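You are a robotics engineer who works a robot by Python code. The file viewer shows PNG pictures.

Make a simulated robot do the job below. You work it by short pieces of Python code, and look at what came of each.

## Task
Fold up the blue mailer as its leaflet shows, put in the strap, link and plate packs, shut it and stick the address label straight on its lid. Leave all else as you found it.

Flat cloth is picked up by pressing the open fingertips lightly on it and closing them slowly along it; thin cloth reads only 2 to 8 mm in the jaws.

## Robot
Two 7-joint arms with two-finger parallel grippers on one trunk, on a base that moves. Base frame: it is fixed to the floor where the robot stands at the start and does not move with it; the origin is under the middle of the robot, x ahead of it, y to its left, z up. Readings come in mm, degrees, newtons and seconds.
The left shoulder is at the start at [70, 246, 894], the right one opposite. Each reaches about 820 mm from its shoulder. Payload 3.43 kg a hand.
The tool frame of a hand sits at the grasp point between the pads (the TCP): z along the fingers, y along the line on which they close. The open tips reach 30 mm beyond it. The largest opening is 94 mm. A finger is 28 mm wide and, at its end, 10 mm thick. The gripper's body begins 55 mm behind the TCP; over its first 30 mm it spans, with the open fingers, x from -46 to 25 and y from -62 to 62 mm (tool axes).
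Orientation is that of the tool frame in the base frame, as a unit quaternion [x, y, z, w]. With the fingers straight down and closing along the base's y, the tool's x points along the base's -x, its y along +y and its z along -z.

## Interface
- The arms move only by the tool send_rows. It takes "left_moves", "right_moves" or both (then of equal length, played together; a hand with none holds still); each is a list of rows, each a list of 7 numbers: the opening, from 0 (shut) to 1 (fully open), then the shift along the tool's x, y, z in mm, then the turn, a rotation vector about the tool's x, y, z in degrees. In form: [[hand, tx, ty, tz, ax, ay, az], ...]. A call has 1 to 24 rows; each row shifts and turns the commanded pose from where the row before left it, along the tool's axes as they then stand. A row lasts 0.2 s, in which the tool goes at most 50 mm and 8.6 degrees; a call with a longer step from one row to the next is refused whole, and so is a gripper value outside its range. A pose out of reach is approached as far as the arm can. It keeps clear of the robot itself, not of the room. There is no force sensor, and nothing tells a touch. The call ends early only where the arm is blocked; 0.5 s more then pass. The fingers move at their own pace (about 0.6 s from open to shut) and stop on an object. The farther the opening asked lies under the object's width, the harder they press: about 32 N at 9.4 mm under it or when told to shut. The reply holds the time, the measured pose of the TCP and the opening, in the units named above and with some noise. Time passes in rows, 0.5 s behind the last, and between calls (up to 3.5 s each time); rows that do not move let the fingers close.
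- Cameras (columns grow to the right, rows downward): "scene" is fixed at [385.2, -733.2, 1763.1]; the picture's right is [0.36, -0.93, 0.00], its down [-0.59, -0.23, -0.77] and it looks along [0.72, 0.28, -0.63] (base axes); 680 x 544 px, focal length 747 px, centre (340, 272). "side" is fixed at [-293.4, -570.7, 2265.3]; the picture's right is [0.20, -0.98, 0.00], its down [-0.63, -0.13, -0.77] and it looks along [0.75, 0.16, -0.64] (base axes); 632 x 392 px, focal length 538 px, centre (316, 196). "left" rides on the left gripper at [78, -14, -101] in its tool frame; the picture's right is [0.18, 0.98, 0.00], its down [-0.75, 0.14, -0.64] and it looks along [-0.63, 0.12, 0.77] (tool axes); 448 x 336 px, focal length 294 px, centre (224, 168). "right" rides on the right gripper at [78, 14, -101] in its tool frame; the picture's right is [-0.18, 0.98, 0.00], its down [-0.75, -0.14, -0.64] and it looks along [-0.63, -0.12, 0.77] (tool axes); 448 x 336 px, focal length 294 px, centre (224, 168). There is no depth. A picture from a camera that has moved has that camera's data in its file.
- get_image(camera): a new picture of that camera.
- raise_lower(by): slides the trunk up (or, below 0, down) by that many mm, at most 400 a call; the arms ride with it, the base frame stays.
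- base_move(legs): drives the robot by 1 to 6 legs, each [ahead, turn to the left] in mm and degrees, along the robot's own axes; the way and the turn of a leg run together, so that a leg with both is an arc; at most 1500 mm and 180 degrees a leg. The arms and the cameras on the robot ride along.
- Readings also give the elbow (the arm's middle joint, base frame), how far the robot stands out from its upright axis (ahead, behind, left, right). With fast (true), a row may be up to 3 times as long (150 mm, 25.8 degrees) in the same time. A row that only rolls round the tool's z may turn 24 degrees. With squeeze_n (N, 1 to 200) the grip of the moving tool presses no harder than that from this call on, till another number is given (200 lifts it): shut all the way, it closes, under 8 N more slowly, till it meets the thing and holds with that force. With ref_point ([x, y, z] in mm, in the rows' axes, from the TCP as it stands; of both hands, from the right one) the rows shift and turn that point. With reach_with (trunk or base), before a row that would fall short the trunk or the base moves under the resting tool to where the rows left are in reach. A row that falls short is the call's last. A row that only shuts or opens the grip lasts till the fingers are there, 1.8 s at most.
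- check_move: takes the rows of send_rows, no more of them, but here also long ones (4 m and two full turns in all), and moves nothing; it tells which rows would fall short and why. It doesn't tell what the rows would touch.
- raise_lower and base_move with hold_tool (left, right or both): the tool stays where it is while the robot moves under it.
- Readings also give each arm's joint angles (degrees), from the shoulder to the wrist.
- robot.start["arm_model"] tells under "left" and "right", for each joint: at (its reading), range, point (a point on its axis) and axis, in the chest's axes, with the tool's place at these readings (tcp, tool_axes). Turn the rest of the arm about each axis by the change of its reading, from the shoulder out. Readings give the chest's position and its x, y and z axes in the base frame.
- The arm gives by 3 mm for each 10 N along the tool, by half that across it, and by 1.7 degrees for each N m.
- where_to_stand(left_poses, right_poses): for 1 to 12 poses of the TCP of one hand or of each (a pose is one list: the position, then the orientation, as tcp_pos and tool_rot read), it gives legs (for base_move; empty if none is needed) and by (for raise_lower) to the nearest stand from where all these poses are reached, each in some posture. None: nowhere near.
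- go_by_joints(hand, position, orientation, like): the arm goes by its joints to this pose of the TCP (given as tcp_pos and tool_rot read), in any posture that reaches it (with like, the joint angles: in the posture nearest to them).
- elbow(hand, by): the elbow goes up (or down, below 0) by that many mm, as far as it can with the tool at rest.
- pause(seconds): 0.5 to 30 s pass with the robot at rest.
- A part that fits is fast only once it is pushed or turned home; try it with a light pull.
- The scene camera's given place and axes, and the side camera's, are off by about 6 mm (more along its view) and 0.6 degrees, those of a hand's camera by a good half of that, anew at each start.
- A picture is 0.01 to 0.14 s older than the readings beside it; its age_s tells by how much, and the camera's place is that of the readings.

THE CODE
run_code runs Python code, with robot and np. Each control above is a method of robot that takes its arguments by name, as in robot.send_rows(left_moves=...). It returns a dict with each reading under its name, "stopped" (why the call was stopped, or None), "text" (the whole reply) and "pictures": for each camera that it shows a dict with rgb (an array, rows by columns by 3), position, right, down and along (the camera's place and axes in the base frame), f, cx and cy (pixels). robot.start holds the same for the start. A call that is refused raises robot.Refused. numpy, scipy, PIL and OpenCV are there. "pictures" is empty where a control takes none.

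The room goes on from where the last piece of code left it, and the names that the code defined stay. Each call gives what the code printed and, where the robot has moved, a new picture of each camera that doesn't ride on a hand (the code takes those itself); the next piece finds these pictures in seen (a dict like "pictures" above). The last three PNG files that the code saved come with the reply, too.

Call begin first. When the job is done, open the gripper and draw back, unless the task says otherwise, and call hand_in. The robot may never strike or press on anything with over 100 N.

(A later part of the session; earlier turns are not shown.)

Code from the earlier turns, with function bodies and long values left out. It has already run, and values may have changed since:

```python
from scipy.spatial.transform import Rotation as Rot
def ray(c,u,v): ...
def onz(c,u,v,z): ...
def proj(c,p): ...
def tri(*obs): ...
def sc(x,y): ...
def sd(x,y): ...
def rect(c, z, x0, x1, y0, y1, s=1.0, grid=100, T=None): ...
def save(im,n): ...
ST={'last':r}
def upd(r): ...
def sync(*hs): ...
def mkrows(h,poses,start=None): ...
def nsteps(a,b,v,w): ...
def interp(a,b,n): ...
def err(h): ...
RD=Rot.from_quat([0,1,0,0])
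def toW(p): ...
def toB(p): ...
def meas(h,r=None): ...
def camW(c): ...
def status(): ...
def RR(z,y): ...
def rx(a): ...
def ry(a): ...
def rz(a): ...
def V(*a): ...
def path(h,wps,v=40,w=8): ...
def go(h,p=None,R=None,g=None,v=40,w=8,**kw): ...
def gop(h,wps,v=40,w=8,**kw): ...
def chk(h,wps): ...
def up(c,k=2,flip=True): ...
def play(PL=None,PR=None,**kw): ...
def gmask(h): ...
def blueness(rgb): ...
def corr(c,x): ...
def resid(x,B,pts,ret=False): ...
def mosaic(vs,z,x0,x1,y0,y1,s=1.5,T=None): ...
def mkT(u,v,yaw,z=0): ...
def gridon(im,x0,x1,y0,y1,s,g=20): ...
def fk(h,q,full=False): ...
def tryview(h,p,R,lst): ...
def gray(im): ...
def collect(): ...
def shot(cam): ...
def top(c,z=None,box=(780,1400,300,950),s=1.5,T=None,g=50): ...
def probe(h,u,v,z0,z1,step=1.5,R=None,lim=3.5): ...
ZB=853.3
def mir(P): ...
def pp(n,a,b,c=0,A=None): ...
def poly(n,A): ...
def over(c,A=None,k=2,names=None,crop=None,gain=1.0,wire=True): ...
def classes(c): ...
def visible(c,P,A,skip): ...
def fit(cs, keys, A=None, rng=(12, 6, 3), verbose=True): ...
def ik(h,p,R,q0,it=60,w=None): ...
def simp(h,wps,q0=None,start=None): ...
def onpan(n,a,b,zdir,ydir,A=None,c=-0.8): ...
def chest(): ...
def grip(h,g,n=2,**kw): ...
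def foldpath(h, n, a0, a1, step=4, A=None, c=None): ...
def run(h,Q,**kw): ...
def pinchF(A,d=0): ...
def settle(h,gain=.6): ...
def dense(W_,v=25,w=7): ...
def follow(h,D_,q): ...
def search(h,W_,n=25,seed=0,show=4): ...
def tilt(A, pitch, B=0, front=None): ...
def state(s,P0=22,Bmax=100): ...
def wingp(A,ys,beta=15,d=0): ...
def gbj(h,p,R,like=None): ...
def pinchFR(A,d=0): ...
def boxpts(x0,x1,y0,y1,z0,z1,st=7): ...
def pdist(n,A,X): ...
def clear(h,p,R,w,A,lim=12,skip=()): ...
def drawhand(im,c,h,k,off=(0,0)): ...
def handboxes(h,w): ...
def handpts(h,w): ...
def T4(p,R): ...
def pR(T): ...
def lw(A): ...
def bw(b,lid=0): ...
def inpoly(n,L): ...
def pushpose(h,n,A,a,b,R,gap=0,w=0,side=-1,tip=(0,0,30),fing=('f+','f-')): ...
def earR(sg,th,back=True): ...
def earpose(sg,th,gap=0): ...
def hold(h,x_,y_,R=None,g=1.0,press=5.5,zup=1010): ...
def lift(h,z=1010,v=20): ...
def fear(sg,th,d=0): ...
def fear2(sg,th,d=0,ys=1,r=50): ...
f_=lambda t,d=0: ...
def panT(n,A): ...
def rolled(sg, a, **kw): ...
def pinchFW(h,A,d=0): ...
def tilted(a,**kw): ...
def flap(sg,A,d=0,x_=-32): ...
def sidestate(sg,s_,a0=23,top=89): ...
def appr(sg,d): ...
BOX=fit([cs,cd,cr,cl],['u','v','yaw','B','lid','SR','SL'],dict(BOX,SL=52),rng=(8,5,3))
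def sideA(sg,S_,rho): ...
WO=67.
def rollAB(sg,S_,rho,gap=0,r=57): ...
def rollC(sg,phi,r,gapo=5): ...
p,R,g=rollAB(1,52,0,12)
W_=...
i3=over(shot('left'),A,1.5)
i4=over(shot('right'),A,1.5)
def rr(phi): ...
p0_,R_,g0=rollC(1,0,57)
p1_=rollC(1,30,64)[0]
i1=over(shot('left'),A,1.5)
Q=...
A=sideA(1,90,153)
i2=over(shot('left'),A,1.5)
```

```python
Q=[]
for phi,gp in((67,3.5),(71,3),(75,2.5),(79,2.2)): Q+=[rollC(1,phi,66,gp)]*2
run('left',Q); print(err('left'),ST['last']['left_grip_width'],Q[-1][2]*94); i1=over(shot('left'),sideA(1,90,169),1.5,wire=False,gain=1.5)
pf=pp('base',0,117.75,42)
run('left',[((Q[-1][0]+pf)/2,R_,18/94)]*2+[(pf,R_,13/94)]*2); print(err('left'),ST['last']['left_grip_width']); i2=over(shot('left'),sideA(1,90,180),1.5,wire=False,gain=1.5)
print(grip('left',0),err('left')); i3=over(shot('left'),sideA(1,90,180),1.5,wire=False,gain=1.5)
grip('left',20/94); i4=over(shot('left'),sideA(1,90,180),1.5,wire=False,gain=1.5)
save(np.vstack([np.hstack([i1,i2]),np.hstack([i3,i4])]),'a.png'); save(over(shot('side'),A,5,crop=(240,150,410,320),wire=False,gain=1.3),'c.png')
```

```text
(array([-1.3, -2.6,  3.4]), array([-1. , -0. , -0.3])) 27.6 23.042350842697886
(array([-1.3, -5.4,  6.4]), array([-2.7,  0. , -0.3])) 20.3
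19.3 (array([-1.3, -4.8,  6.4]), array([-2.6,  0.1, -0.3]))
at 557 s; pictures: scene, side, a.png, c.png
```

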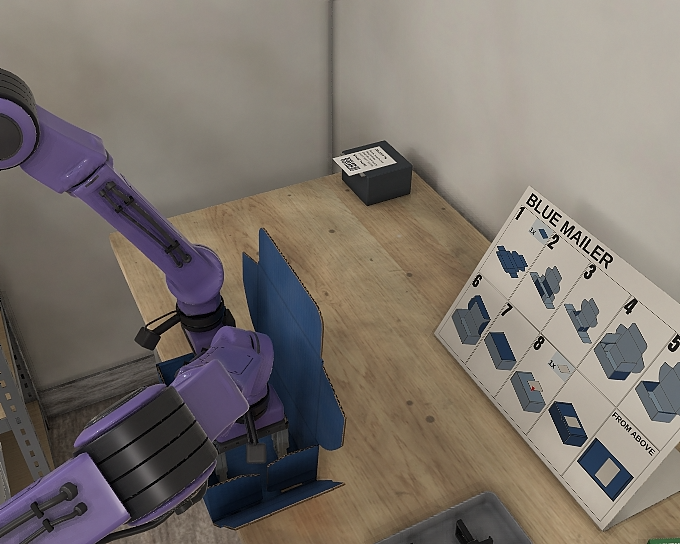

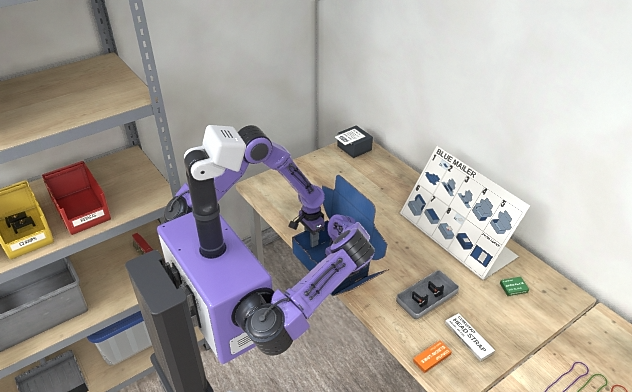

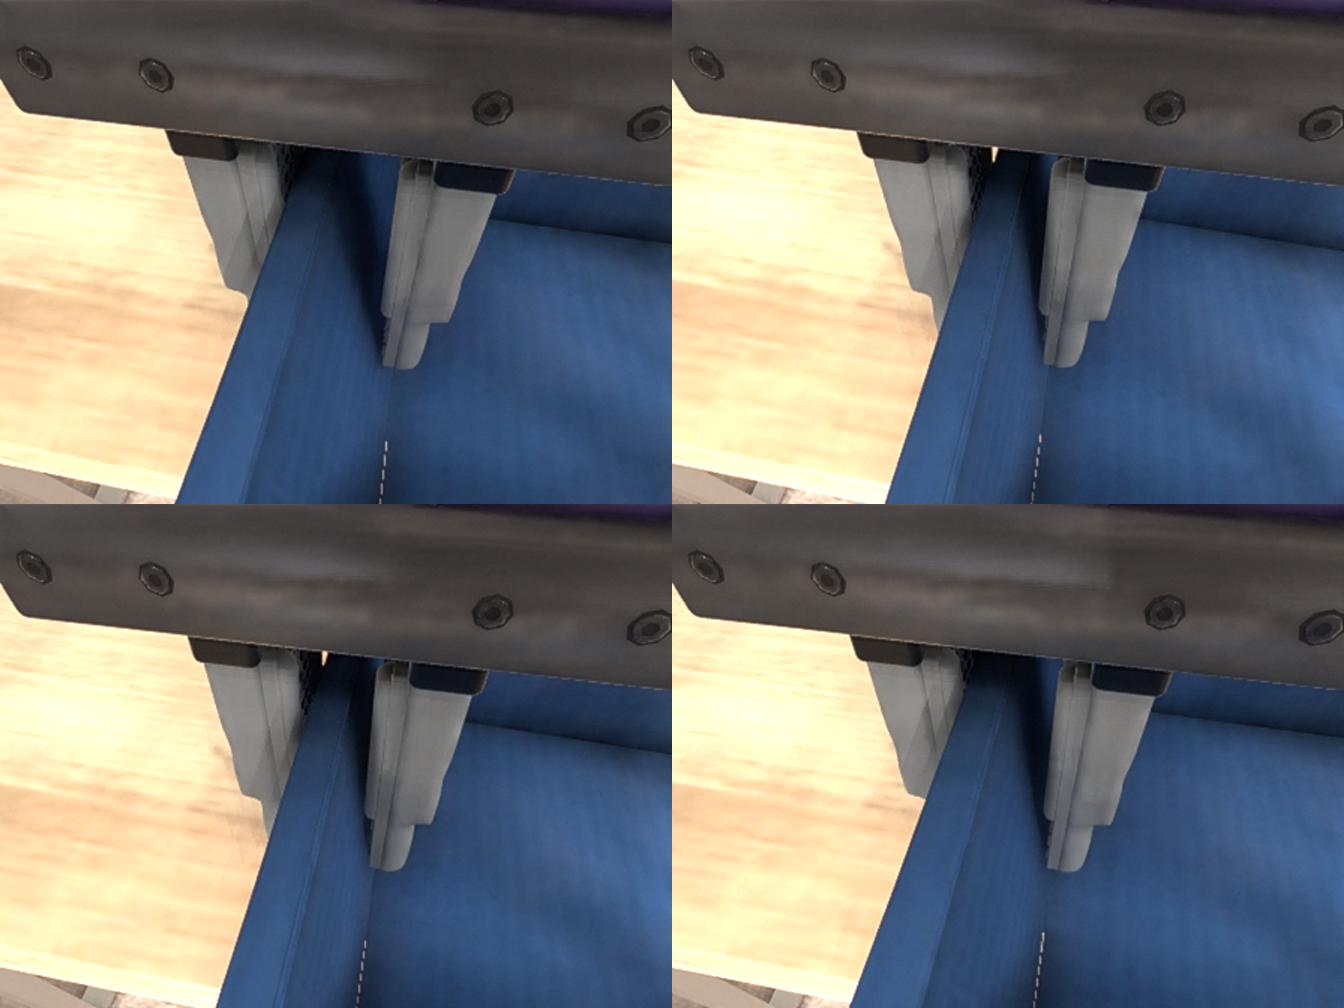

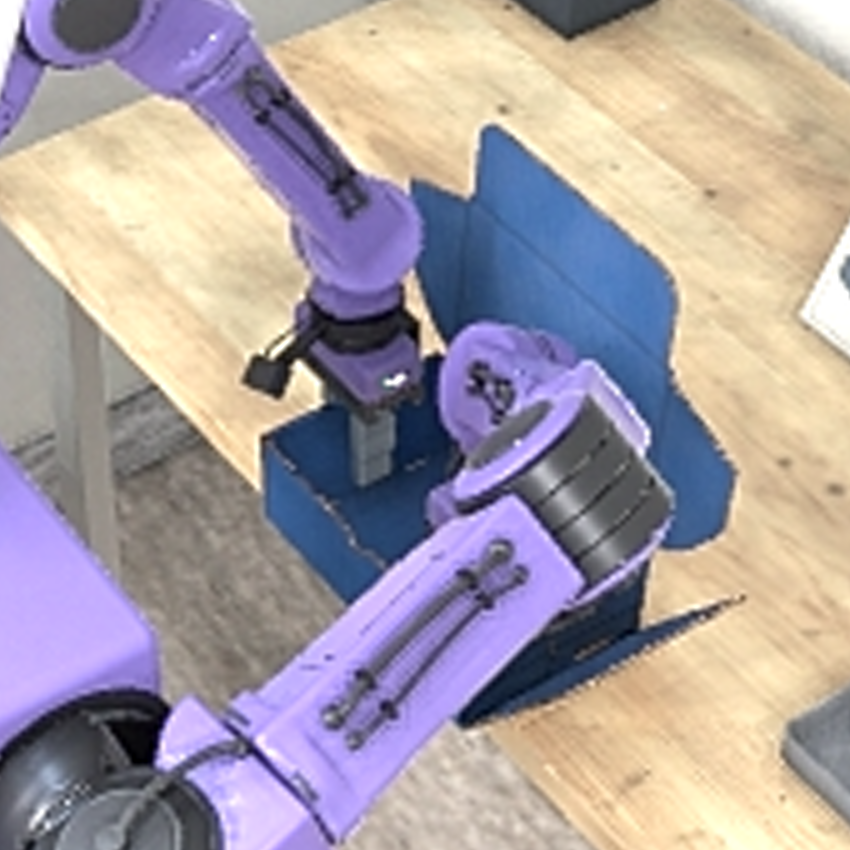

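```python
status(); cl=shot('left');cs=shot('scene');cd=shot('side');cr=shot('right')
A=fit([cs,cd],['u','v','yaw','B','lid','SR'],dict(sideA(1,90,170),B=87),rng=(6,3))
Tb=panT('base',A)
def toptB(c,z,box,s=5,A=None,g=10,gain=1.6):
    T_=panT('base',A or BOX); im=rect(c,z,*box,s,0,T_); return gridon(np.clip(im*float(gain),0,255).astype(np.uint8),*box,s,g)
save(np.hstack([toptB(cl,0,(-70,90,60,150),6,A),toptB(cl,80,(-70,90,60,150),6,A)]),'a.png')
print((np.linalg.inv(Tb)@np.r_[meas('left')[0],1])[:3])
save(over(cl,A,2,gain=1.5),'b.png')
```

```text
left [958.2 544.3 896.9] w 22.9 err [-0.9 -1.9  1.6] [-0.8  0.2 -0.4] q [132, -3, 4, 102, 9, -34, 14] elb [ 772.1  566.2 1361.5]
right [959.8 374.  881.6] w 79.6 err [-0.8  0.5  4.3] [ 0.4 -0.  -0.1] q [108, -5, 46, 76, -39, -62, -11] elb [ 813.   135.9 1256.5]
base [466.2 334.6] -0.2 chest [ 462.1  335.8 1190.1] t 556.5
fit n 285 med 0.29 {'u': (959.7, 0.5), 'v': (433.4, 0.4), 'yaw': (0.2, 0.1), 'B': (84.8, 0.5), 'lid': (0.9, 0.7), 'SR': (51.7, 0.3)}
[ -1.1 110.8  43.6]
at 557 s; pictures: a.png, b.png
```

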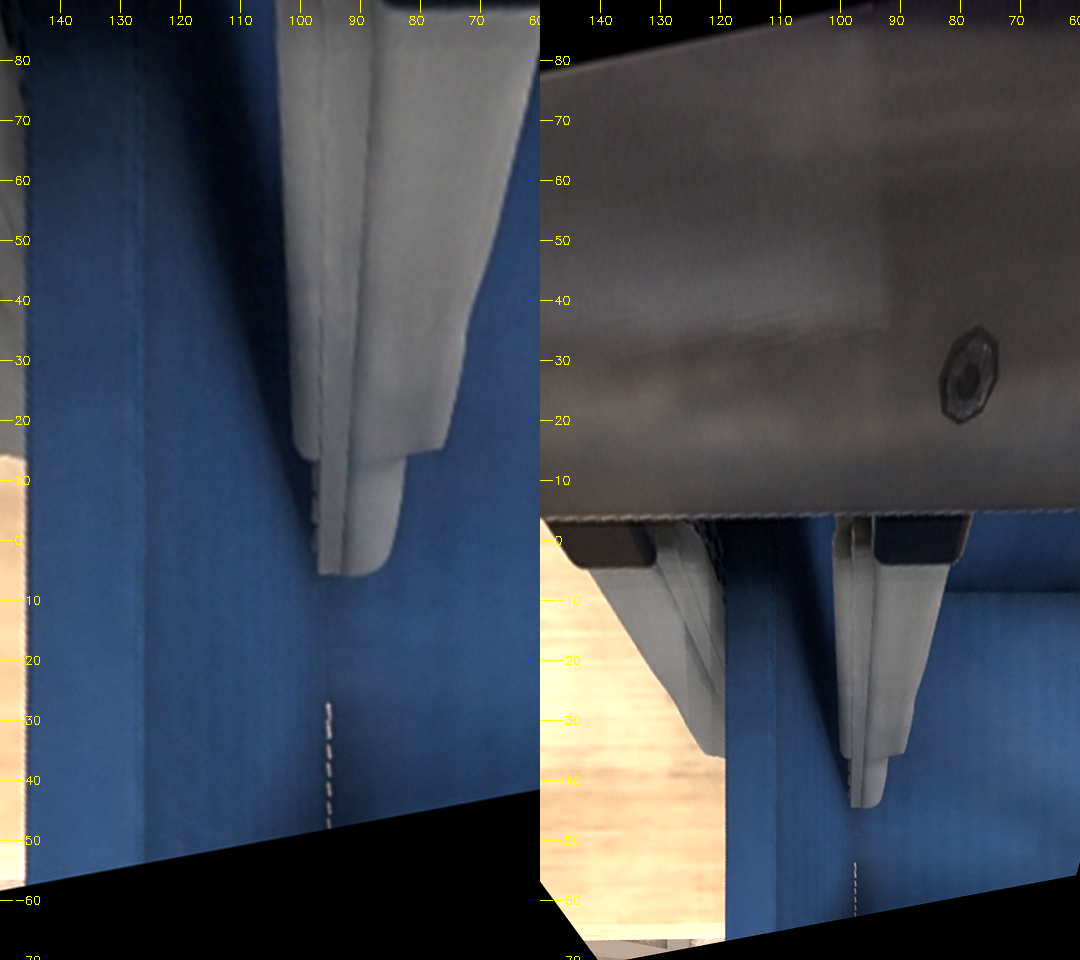

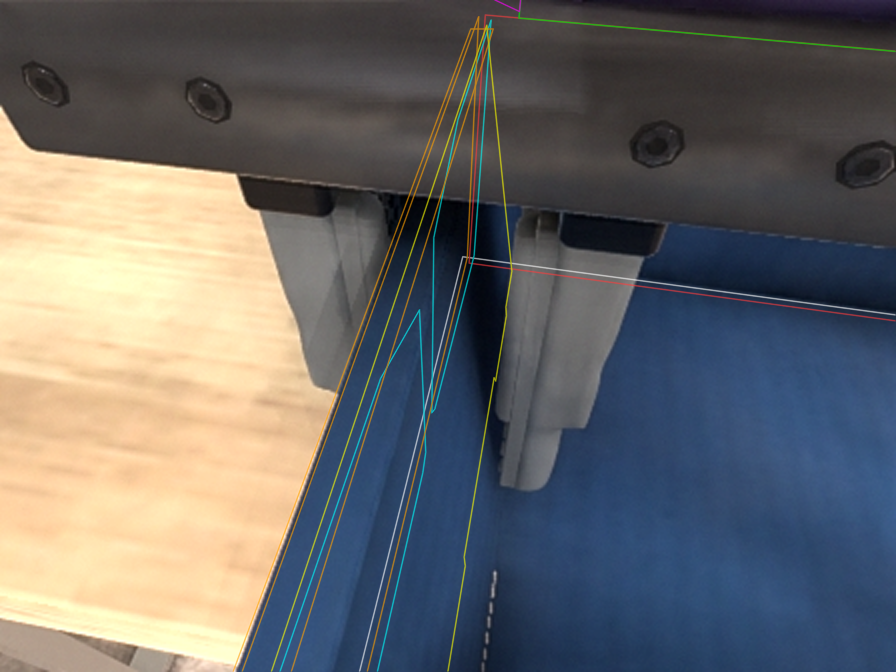

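```python
BOX.update(u=959.7,v=432,yaw=0.3,B=85)
def inB(p): return (np.linalg.inv(panT('base',BOX))@np.r_[p,1])[:3]
def Lpose(y,z,lean,x_=0): 
    R=rz(BOX['yaw'])*rx(-lean)*RD; return pp('base',x_,y,z)-R.apply([0,0,30]),R   # y,z: midpoint between the tips
def rep(h='left'):
    p,R=meas(h); w=ST['last'][h+'_grip_width']; print('w',w,'tips',inB(p+R.apply([0,-w/2,30])),inB(p+R.apply([0,w/2,30])),'err',*err(h))
rep()
go('left',*Lpose(108,16,2),36/94,v=2); rep(); c1=shot('left')
go('left',*Lpose(109,14,3),30/94,v=2); rep(); c2=shot('left')
save(np.hstack([toptB(c,0,(-70,30,70,140),8) for c in(c1,c2)]),'a.png')
save(np.hstack([over(c,None,2,wire=False,gain=1.5) for c in(c1,c2)]),'b.png')
```

```text
w 22.9 tips [ -1.  100.4  13.8] [ -0.9 123.3  13.4] err [-0.9 -1.9  1.6] [-0.8  0.2 -0.4]
w 36.3 tips [ 0.3 89.4 15.9] [  0.4 125.7  14.7] err [ 0.3 -0.5 -0.7] [ 0.1 -0.1 -0.2]
w 30.3 tips [-0.1 94.9 14.8] [  0.  125.2  13.3] err [0.1 1.  0. ] [ 0.   0.3 -0.2]
at 559 s; pictures: scene, side, a.png, b.png
```

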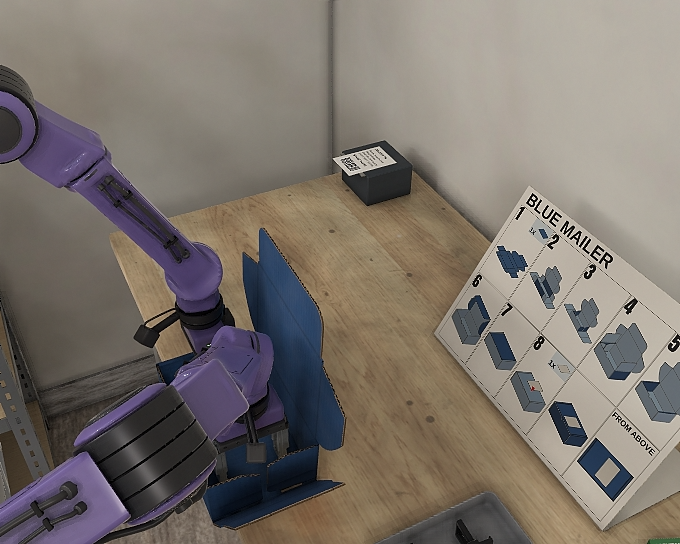

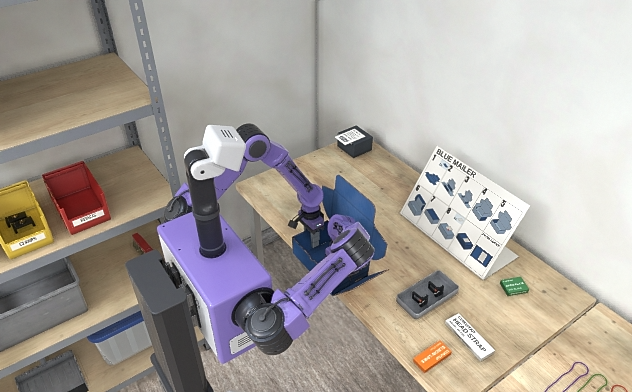

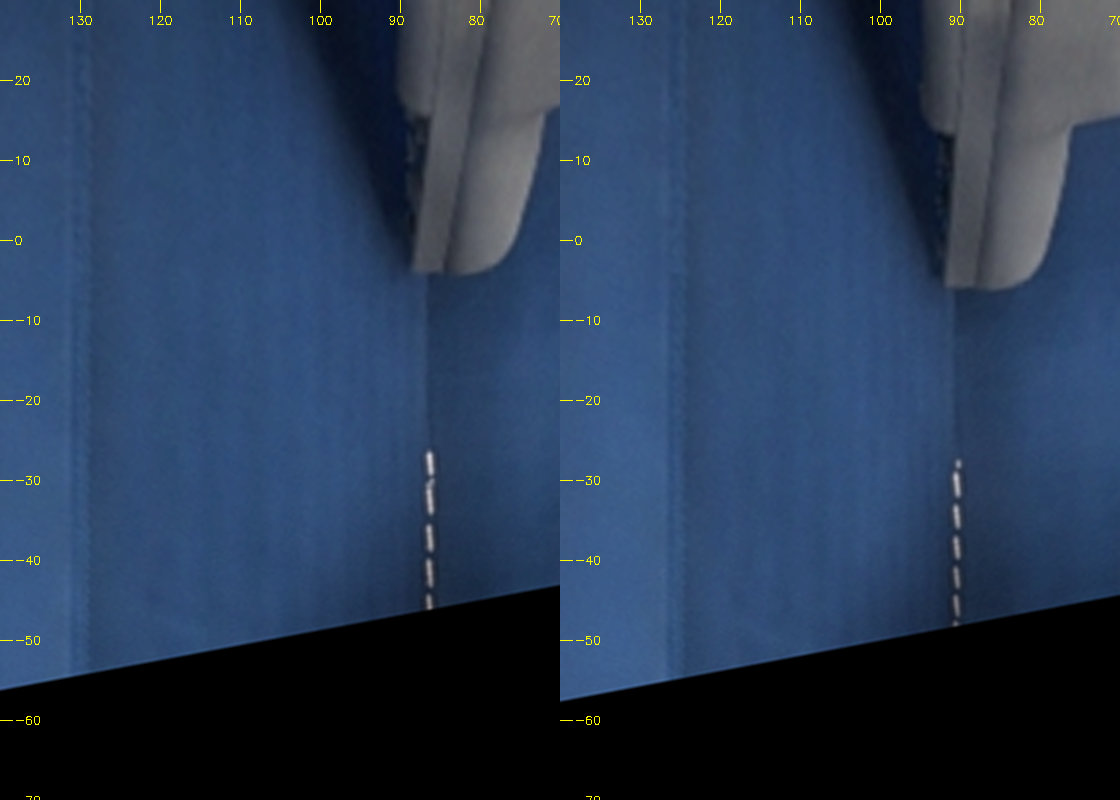

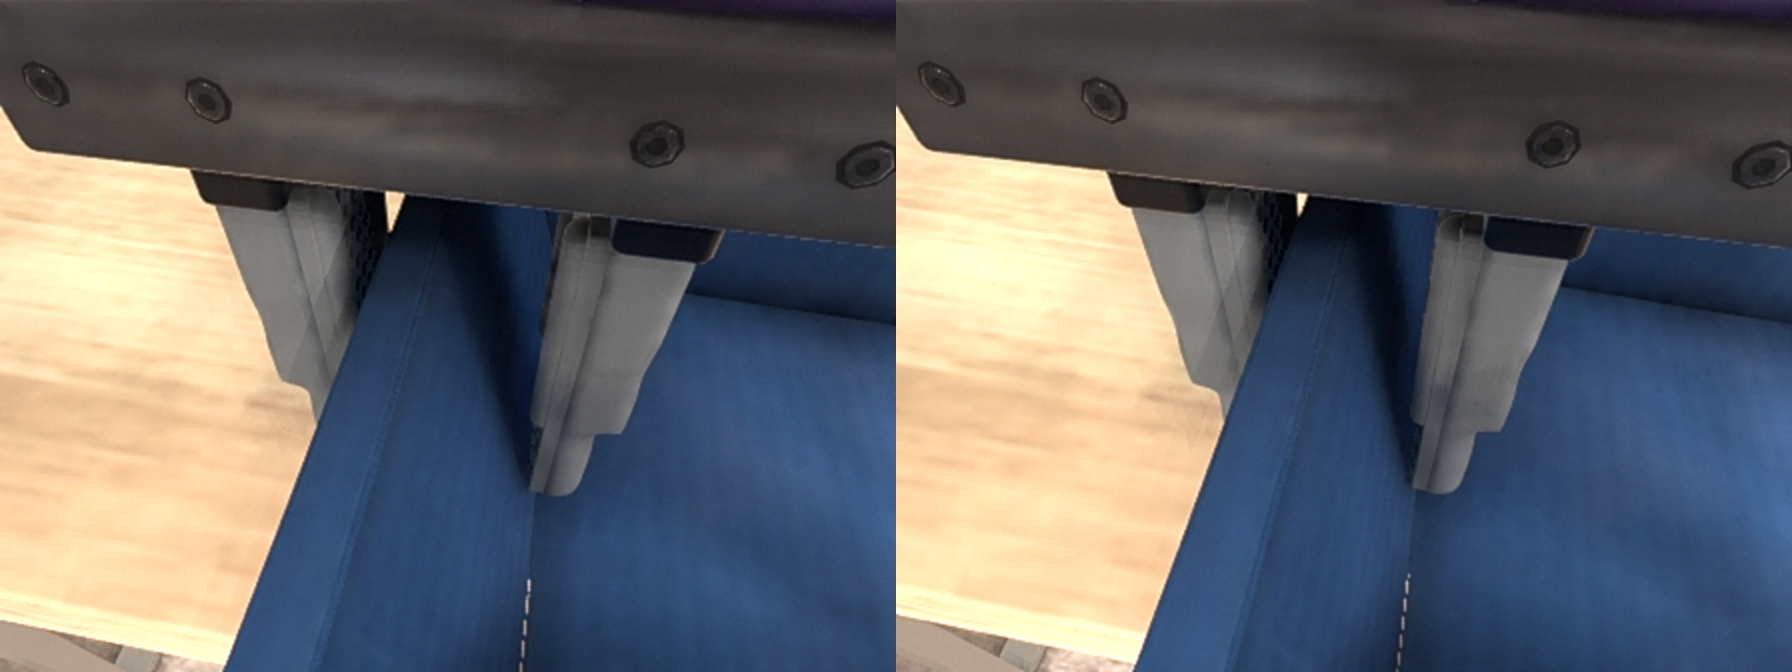

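```python
go('left',*Lpose(110.5,14,4),24/94,v=2); rep()
go('left',*Lpose(111.5,14.5,4),18/94,v=2); rep()
go('left',*Lpose(112,15,4),12/94,v=2); rep()
grip('left',0); rep(); c1=shot('left')
save(np.hstack([toptB(c,0,(-70,30,70,140),8) for c in(c1,)]),'a.png')
save(np.hstack([over(c,None,2,wire=False,gain=1.5) for c in(c1,)]),'b.png')
```

```text
w 24.8 tips [-0.  97.7 14.7] [  0.1 122.4  12.9] err [ 0.1 -0.4 -0.2] [-0.2  0.  -0.3]
w 20.7 tips [ -1.3 101.5  15.7] [ -1.2 122.1  13.9] err [-1.3  0.8  0.3] [-0.9 -0.  -0.4]
w 17.9 tips [  0.  103.4  15.3] [  0.1 121.2  13.9] err [ 0.1  0.5 -0.4] [-0.3  0.  -0.3]
w 17.6 tips [  0.  103.6  15.3] [  0.1 121.1  13.9] err [ 0.1  0.6 -0.4] [-0.5  0.1 -0.2]
at 562 s; pictures: scene, side, a.png, b.png
```

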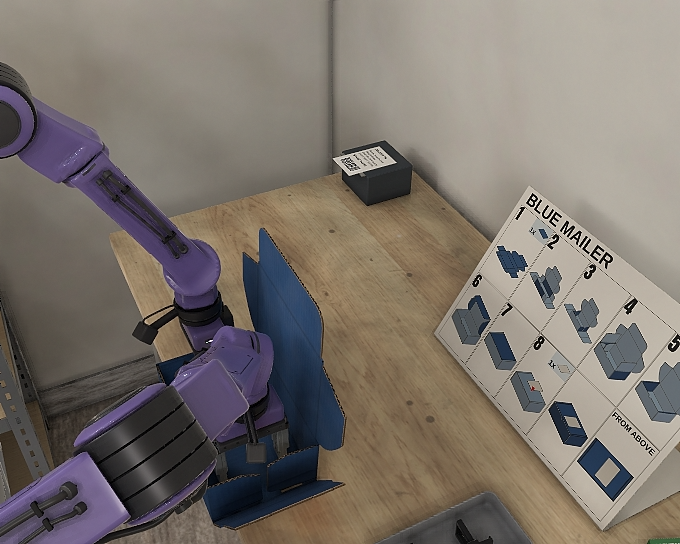

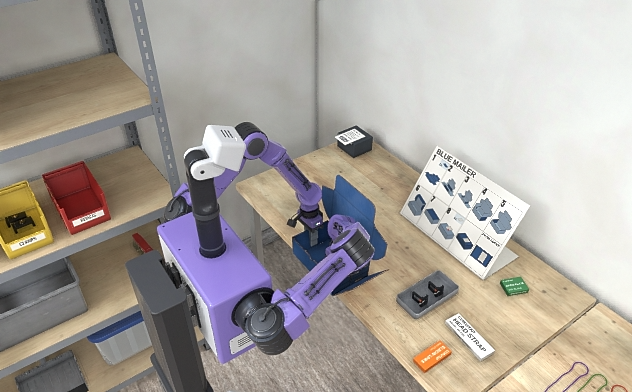

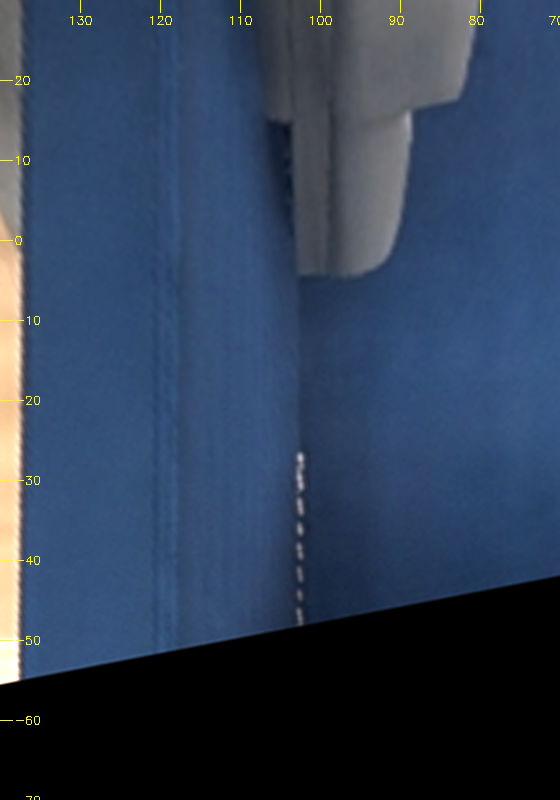

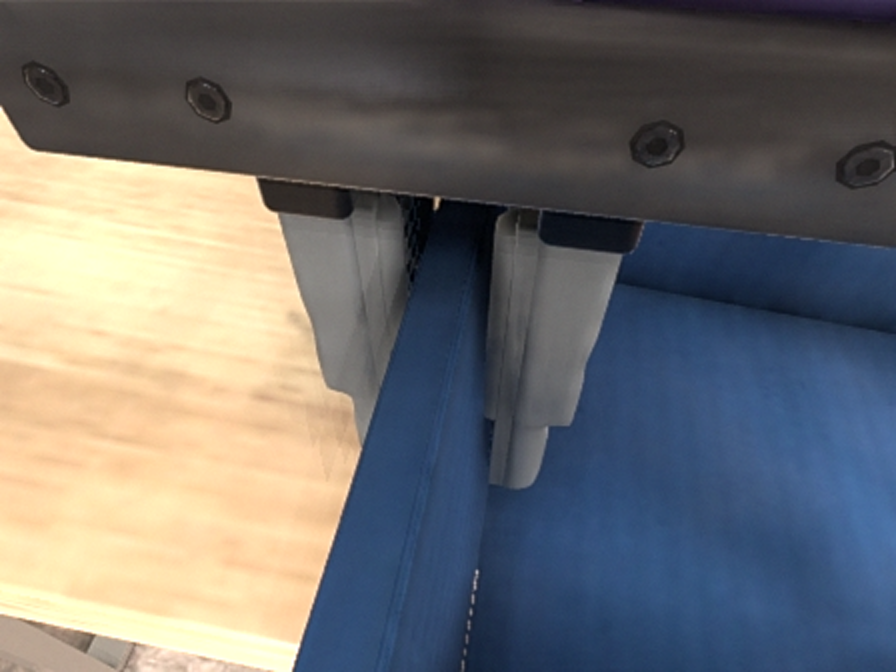

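```python
for ln in(5.5,7):
    go('left',*Lpose(112.5,15.3,ln),0,w=.5); rep()
go('left',*Lpose(113,17,7),0,v=1); rep()
c1=shot('left')
save(np.hstack([toptB(c,0,(-70,30,70,140),8) for c in(c1,)]),'a.png')
save(np.hstack([over(c,None,2,wire=False,gain=1.5) for c in(c1,)]),'b.png')
```

```text
w 16.1 tips [ -0.1 104.6  15.5] [  0.  120.7  14.1] err [ 0.1 -0.1 -0.5] [ 0.5  0.2 -0.3]
w 15.8 tips [  0.4 105.4  15.2] [  0.5 121.1  13.8] err [ 0.5 -0.3 -0.7] [ 1.9  0.1 -0.3]
w 15.8 tips [  0.4 105.4  15.2] [  0.5 121.1  13.8] err [ 0.5 -0.8 -2.4] [ 1.9  0.1 -0.3]
at 565 s; pictures: scene, side, a.png, b.png
```

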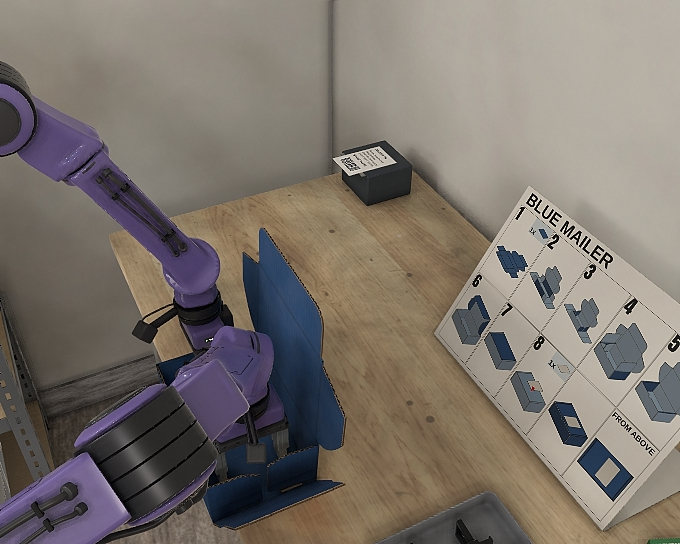

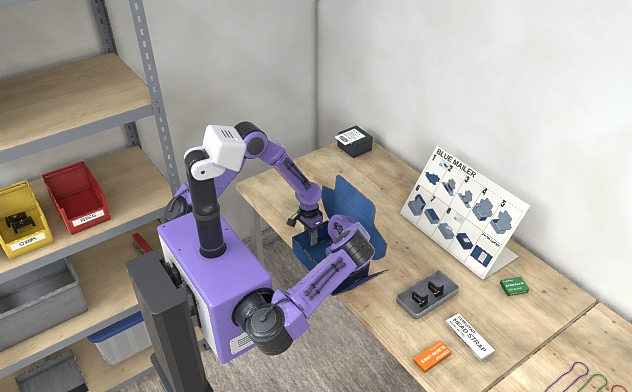

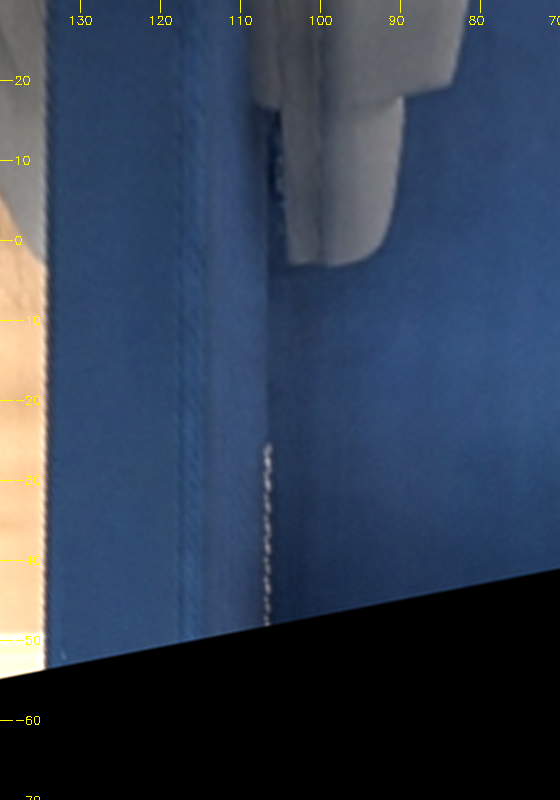

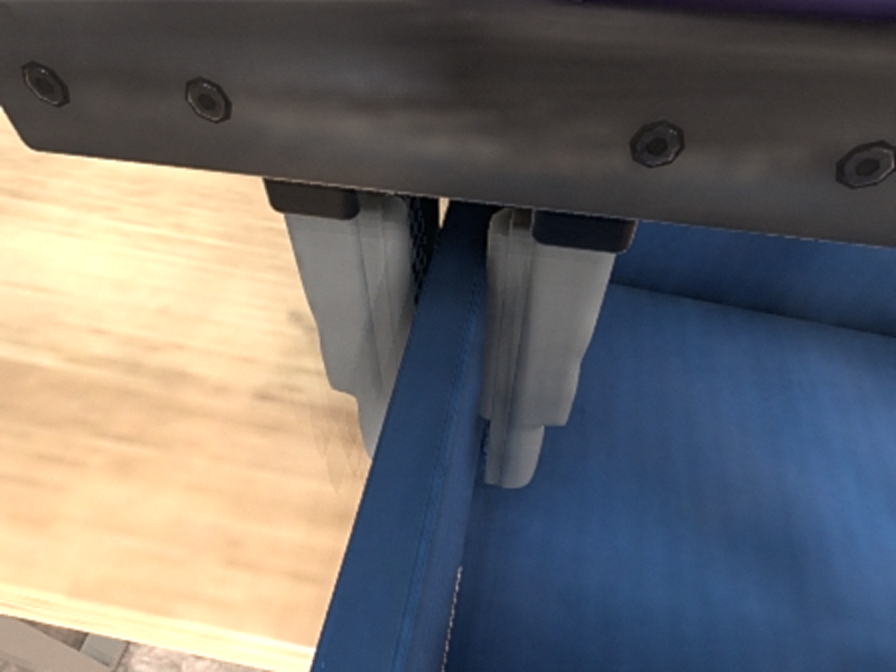

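```python
go('left',*Lpose(113,15,4),23/94,w=1); rep()
go('left',*Lpose(113.5,5,0.3),23/94,v=2,w=1); rep(); c0=shot('left')
go('left',*Lpose(114.5,5,0.3),0); grip('left',0); rep(); c1=shot('left')
for ln in(1.2,2.2):
    go('left',*Lpose(115,5,ln),0,w=.5); rep()
c2=shot('left')
save(np.hstack([toptB(c,0,(-70,30,80,130),8) for c in(c0,c1,c2)]),'a.png')
save(np.hstack([over(c,None,2,wire=False,gain=1.5) for c in(c1,c2)]),'b.png')
```

```text
w 22.9 tips [ -0.5 100.9  14.1] [ -0.5 123.7  12.4] err [-0.4 -0.6 -1.7] [-0.3  0.2 -0.1]
w 22.9 tips [ -0.4 101.7   4.4] [ -0.3 124.6   4.2] err [-0.4 -0.2 -0.7] [-0.3 -0.  -0.2]
w 13.0 tips [ -0.7 108.4   4.7] [ -0.6 121.4   4.7] err [-0.6  0.3 -0.3] [ 0.2  0.1 -0.1]
w 13.0 tips [ -0.8 108.3   4.7] [ -0.8 121.3   4.7] err [-0.7 -0.7 -0.3] [ 1.   0.3 -0.2]
w 13.1 tips [ -0.9 108.1   4.8] [ -0.8 121.2   4.7] err [-0.7 -1.3 -0.3] [ 1.8  0.2 -0.1]
at 570 s; pictures: scene, side, a.png, b.png
```

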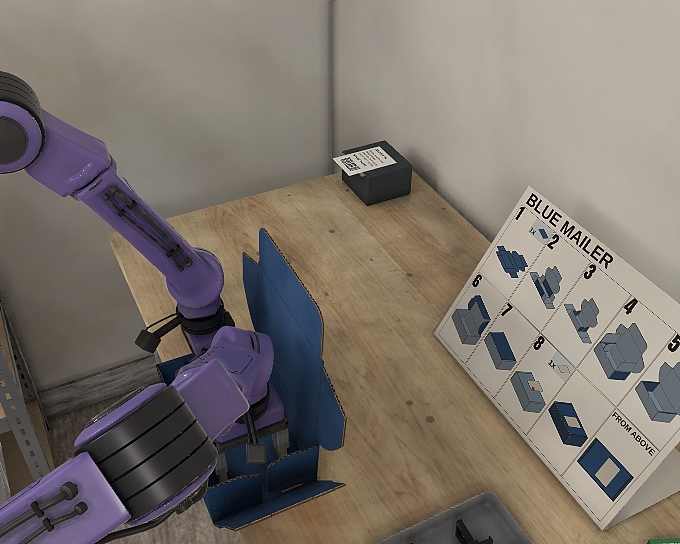

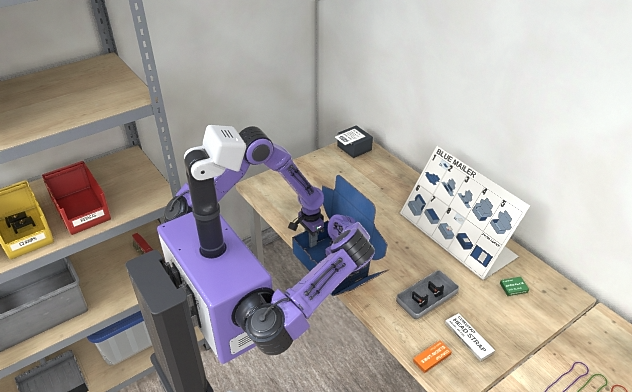

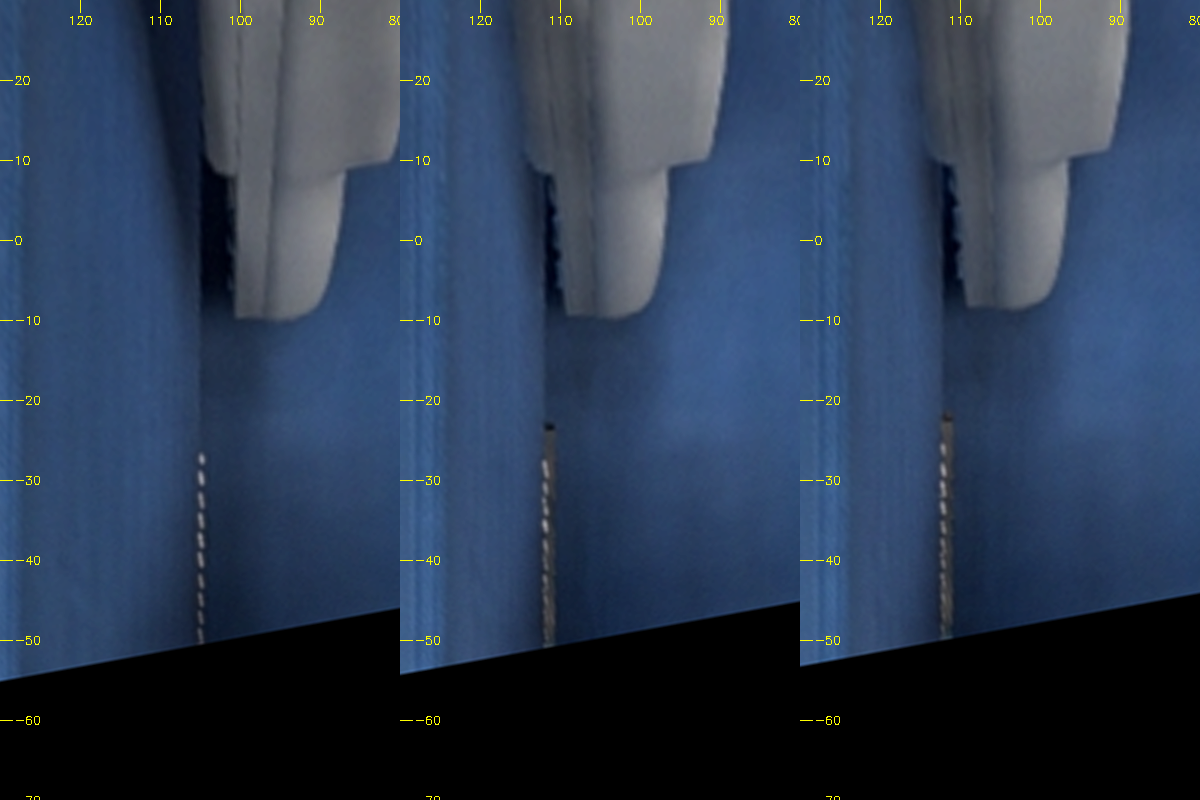

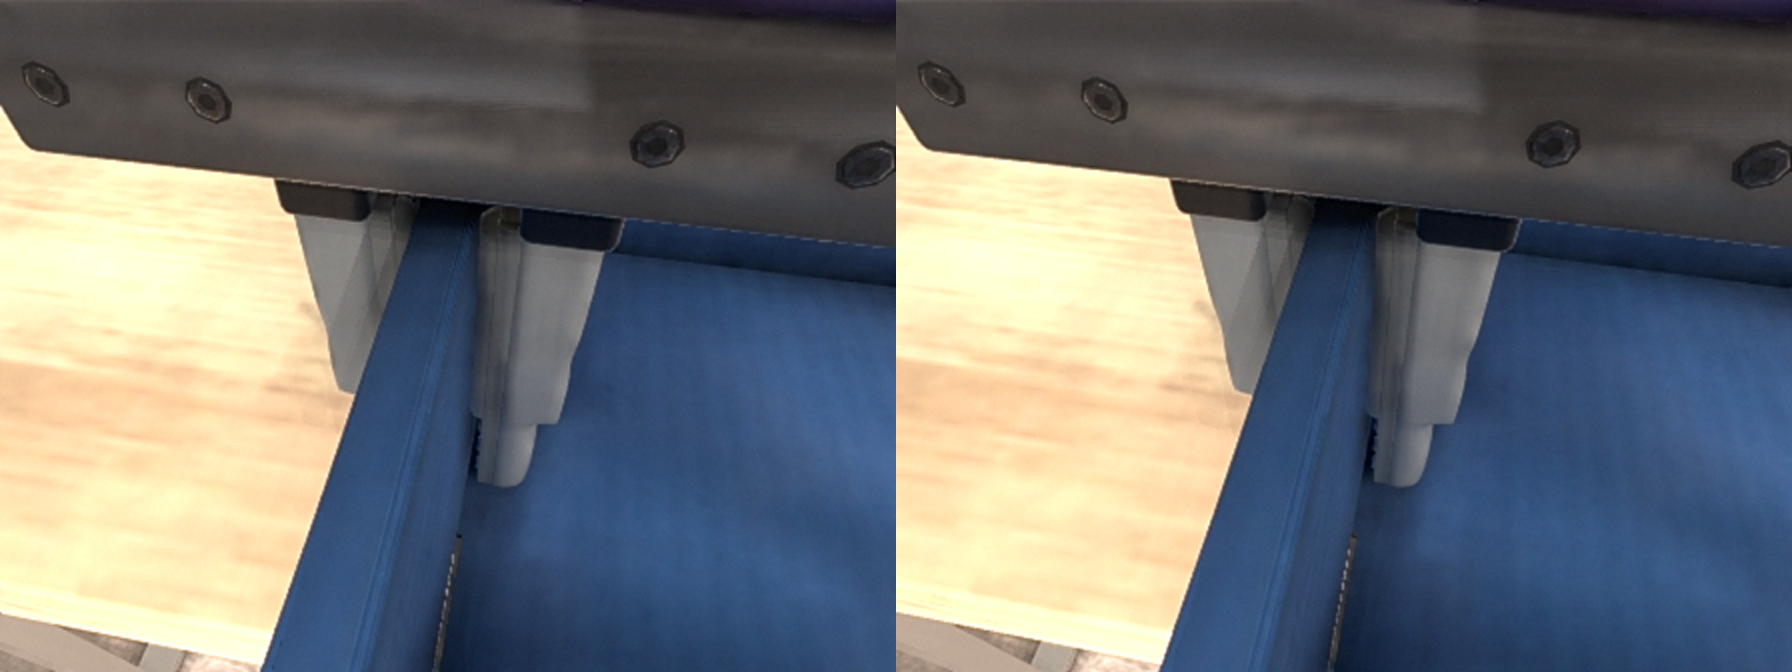

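```python
go('left',*Lpose(115,5,0.3),0,w=1); grip('left',22/94); rep(); c0=shot('left')
go('left',*Lpose(112,12,0),45/94,v=3); rep(); c1=shot('left')
go('left',*Lpose(105,100,0),70/94,v=12); c2=shot('left')
go('left',pp('base',-10,40,150),rz(55)*RD,1.0,v=15); c3=shot('left')
save(np.hstack([toptB(c,0,(-70,70,80,130),7) for c in(c0,c1,c2,c3)]),'a.png')
save(np.hstack([over(c,None,2,wire=False,gain=1.5) for c in(c2,c3)]),'b.png'); status()
```

```text
w 21.6 tips [ -2.1 104.6   4.3] [ -2.  126.2   4.3] err [-1.9  0.2 -0.7] [ 0.2  0.2 -0.1]
w 44.9 tips [-1.  89.5 10.7] [ -0.9 134.4  10.7] err [-0.9 -0.  -1.3] [-0.   0.1 -0.1]
left [ 948.5  471.6 1002. ] w 93.9 err [-1.  -0.4 -1.3] [ 0.1 -0.1 -0.2] q [149, -12, 10, 105, 21, -50, 77] elb [ 702.8  515.7 1416.7]
right [959.9 373.8 881.6] w 79.6 err [-0.6  0.4  4.3] [ 0.1 -0.2 -0.2] q [108, -5, 46, 76, -39, -62, -11] elb [ 813.   135.9 1256.5]
base [466.2 334.6] -0.2 chest [ 462.3  335.6 1191.1] t 576.6
at 577 s; pictures: scene, side, a.png, b.png
```

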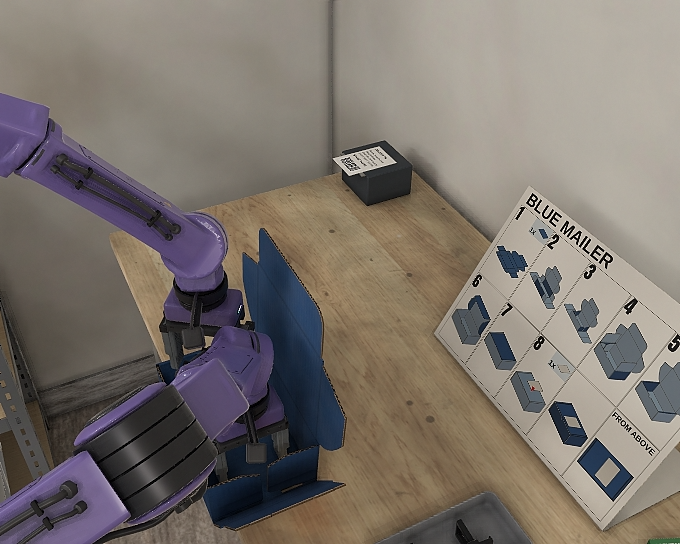

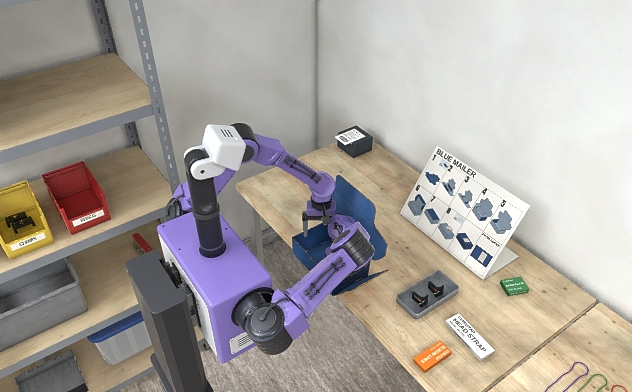

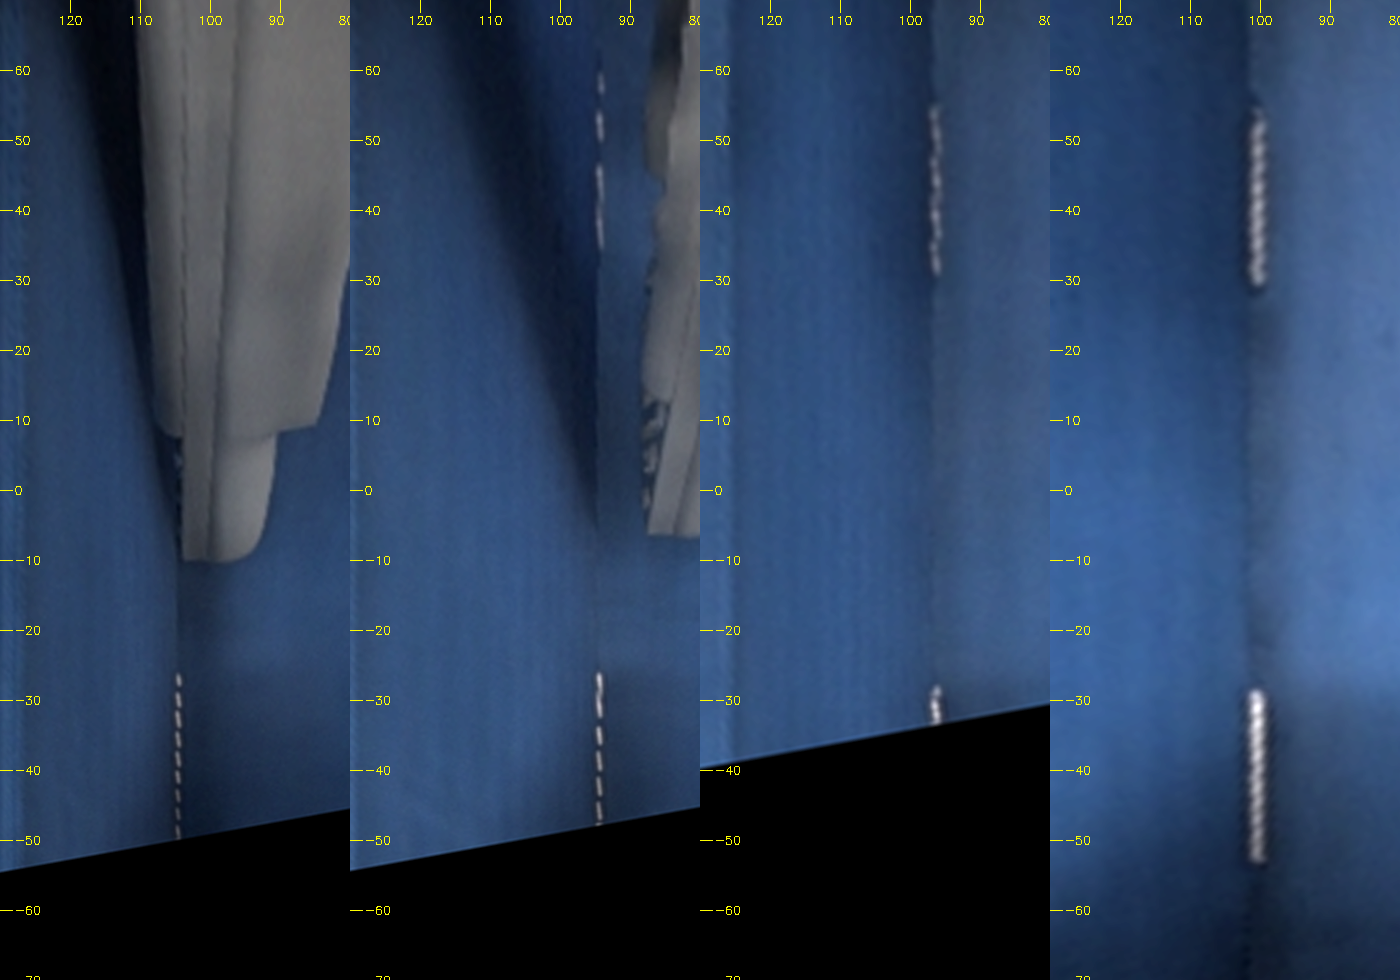

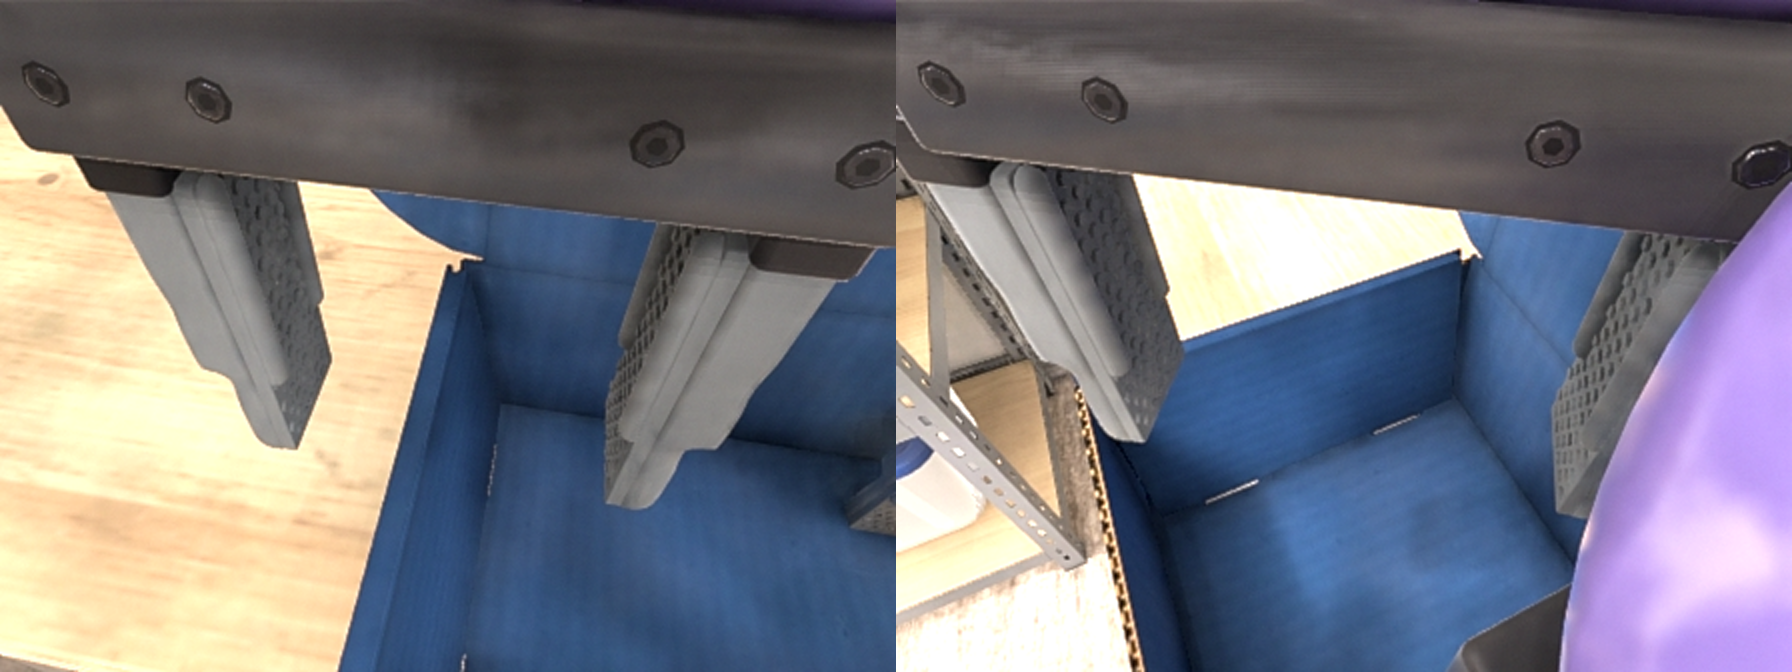

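```python
go('left',*Lpose(108,100,0),50/94,v=15)
lift('right',ZB+125); go('right',pp('base',0,-30,125),g=1.0)
go('left',*Lpose(108,40,0),40/94,v=12); settle('left'); go('left',*Lpose(108,8,0),40/94,v=6)
def wallview(c,sg=1,y=112,s=6):
    # elevation of the inner wall's foot
    T_=panT('base',BOX)@T4(V(0,sg*y,0),Rot.from_matrix(np.array([[0,0,1],[-sg,0,0],[0,sg,0]]).T))
    return np.clip(rect(c,0,-15,25,-80,80,s,0,T_)*1.5,0,255).astype(np.uint8)
ims=[wallview(shot('right'))]; rep()
go('left',*Lpose(111,8,1),24/94,v=2); go('left',*Lpose(113,8,2),18/94,v=2); rep()
go('left',*Lpose(114,8,1),0,v=2); grip('left',0); rep(); ims.append(wallview(shot('right')))
cr=shot('right'); save(np.vstack(ims),'a.png'); save(np.hstack([over(c,None,2,wire=False,gain=1.5) for c in(shot('left'),cr)]),'b.png')
```

```text
Traceback (most recent call last):
  File "code78", line 9, in <module>
    ims=[wallview(shot('right'))]; rep()
         ~~~~~~~~^^^^^^^^^^^^^^^
  File "code78", line 7, in wallview
    T_=panT('base',BOX)@T4(V(0,sg*y,0),Rot.from_matrix(np.array([[0,0,1],[-sg,0,0],[0,sg,0]]).T))
                                       ~~~~~~~~~~~~~~~^^^^^^^^^^^^^^^^^^^^^^^^^^^^^^^^^^^^^^^^^^
ValueError: Non-positive determinant (left-handed or null coordinate frame) in rotation matrix 0: [[ 0. -1.  0.]
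 [ 0.  0.  1.]
 [ 1.  0.  0.]].
at 587 s; pictures: scene, side
```

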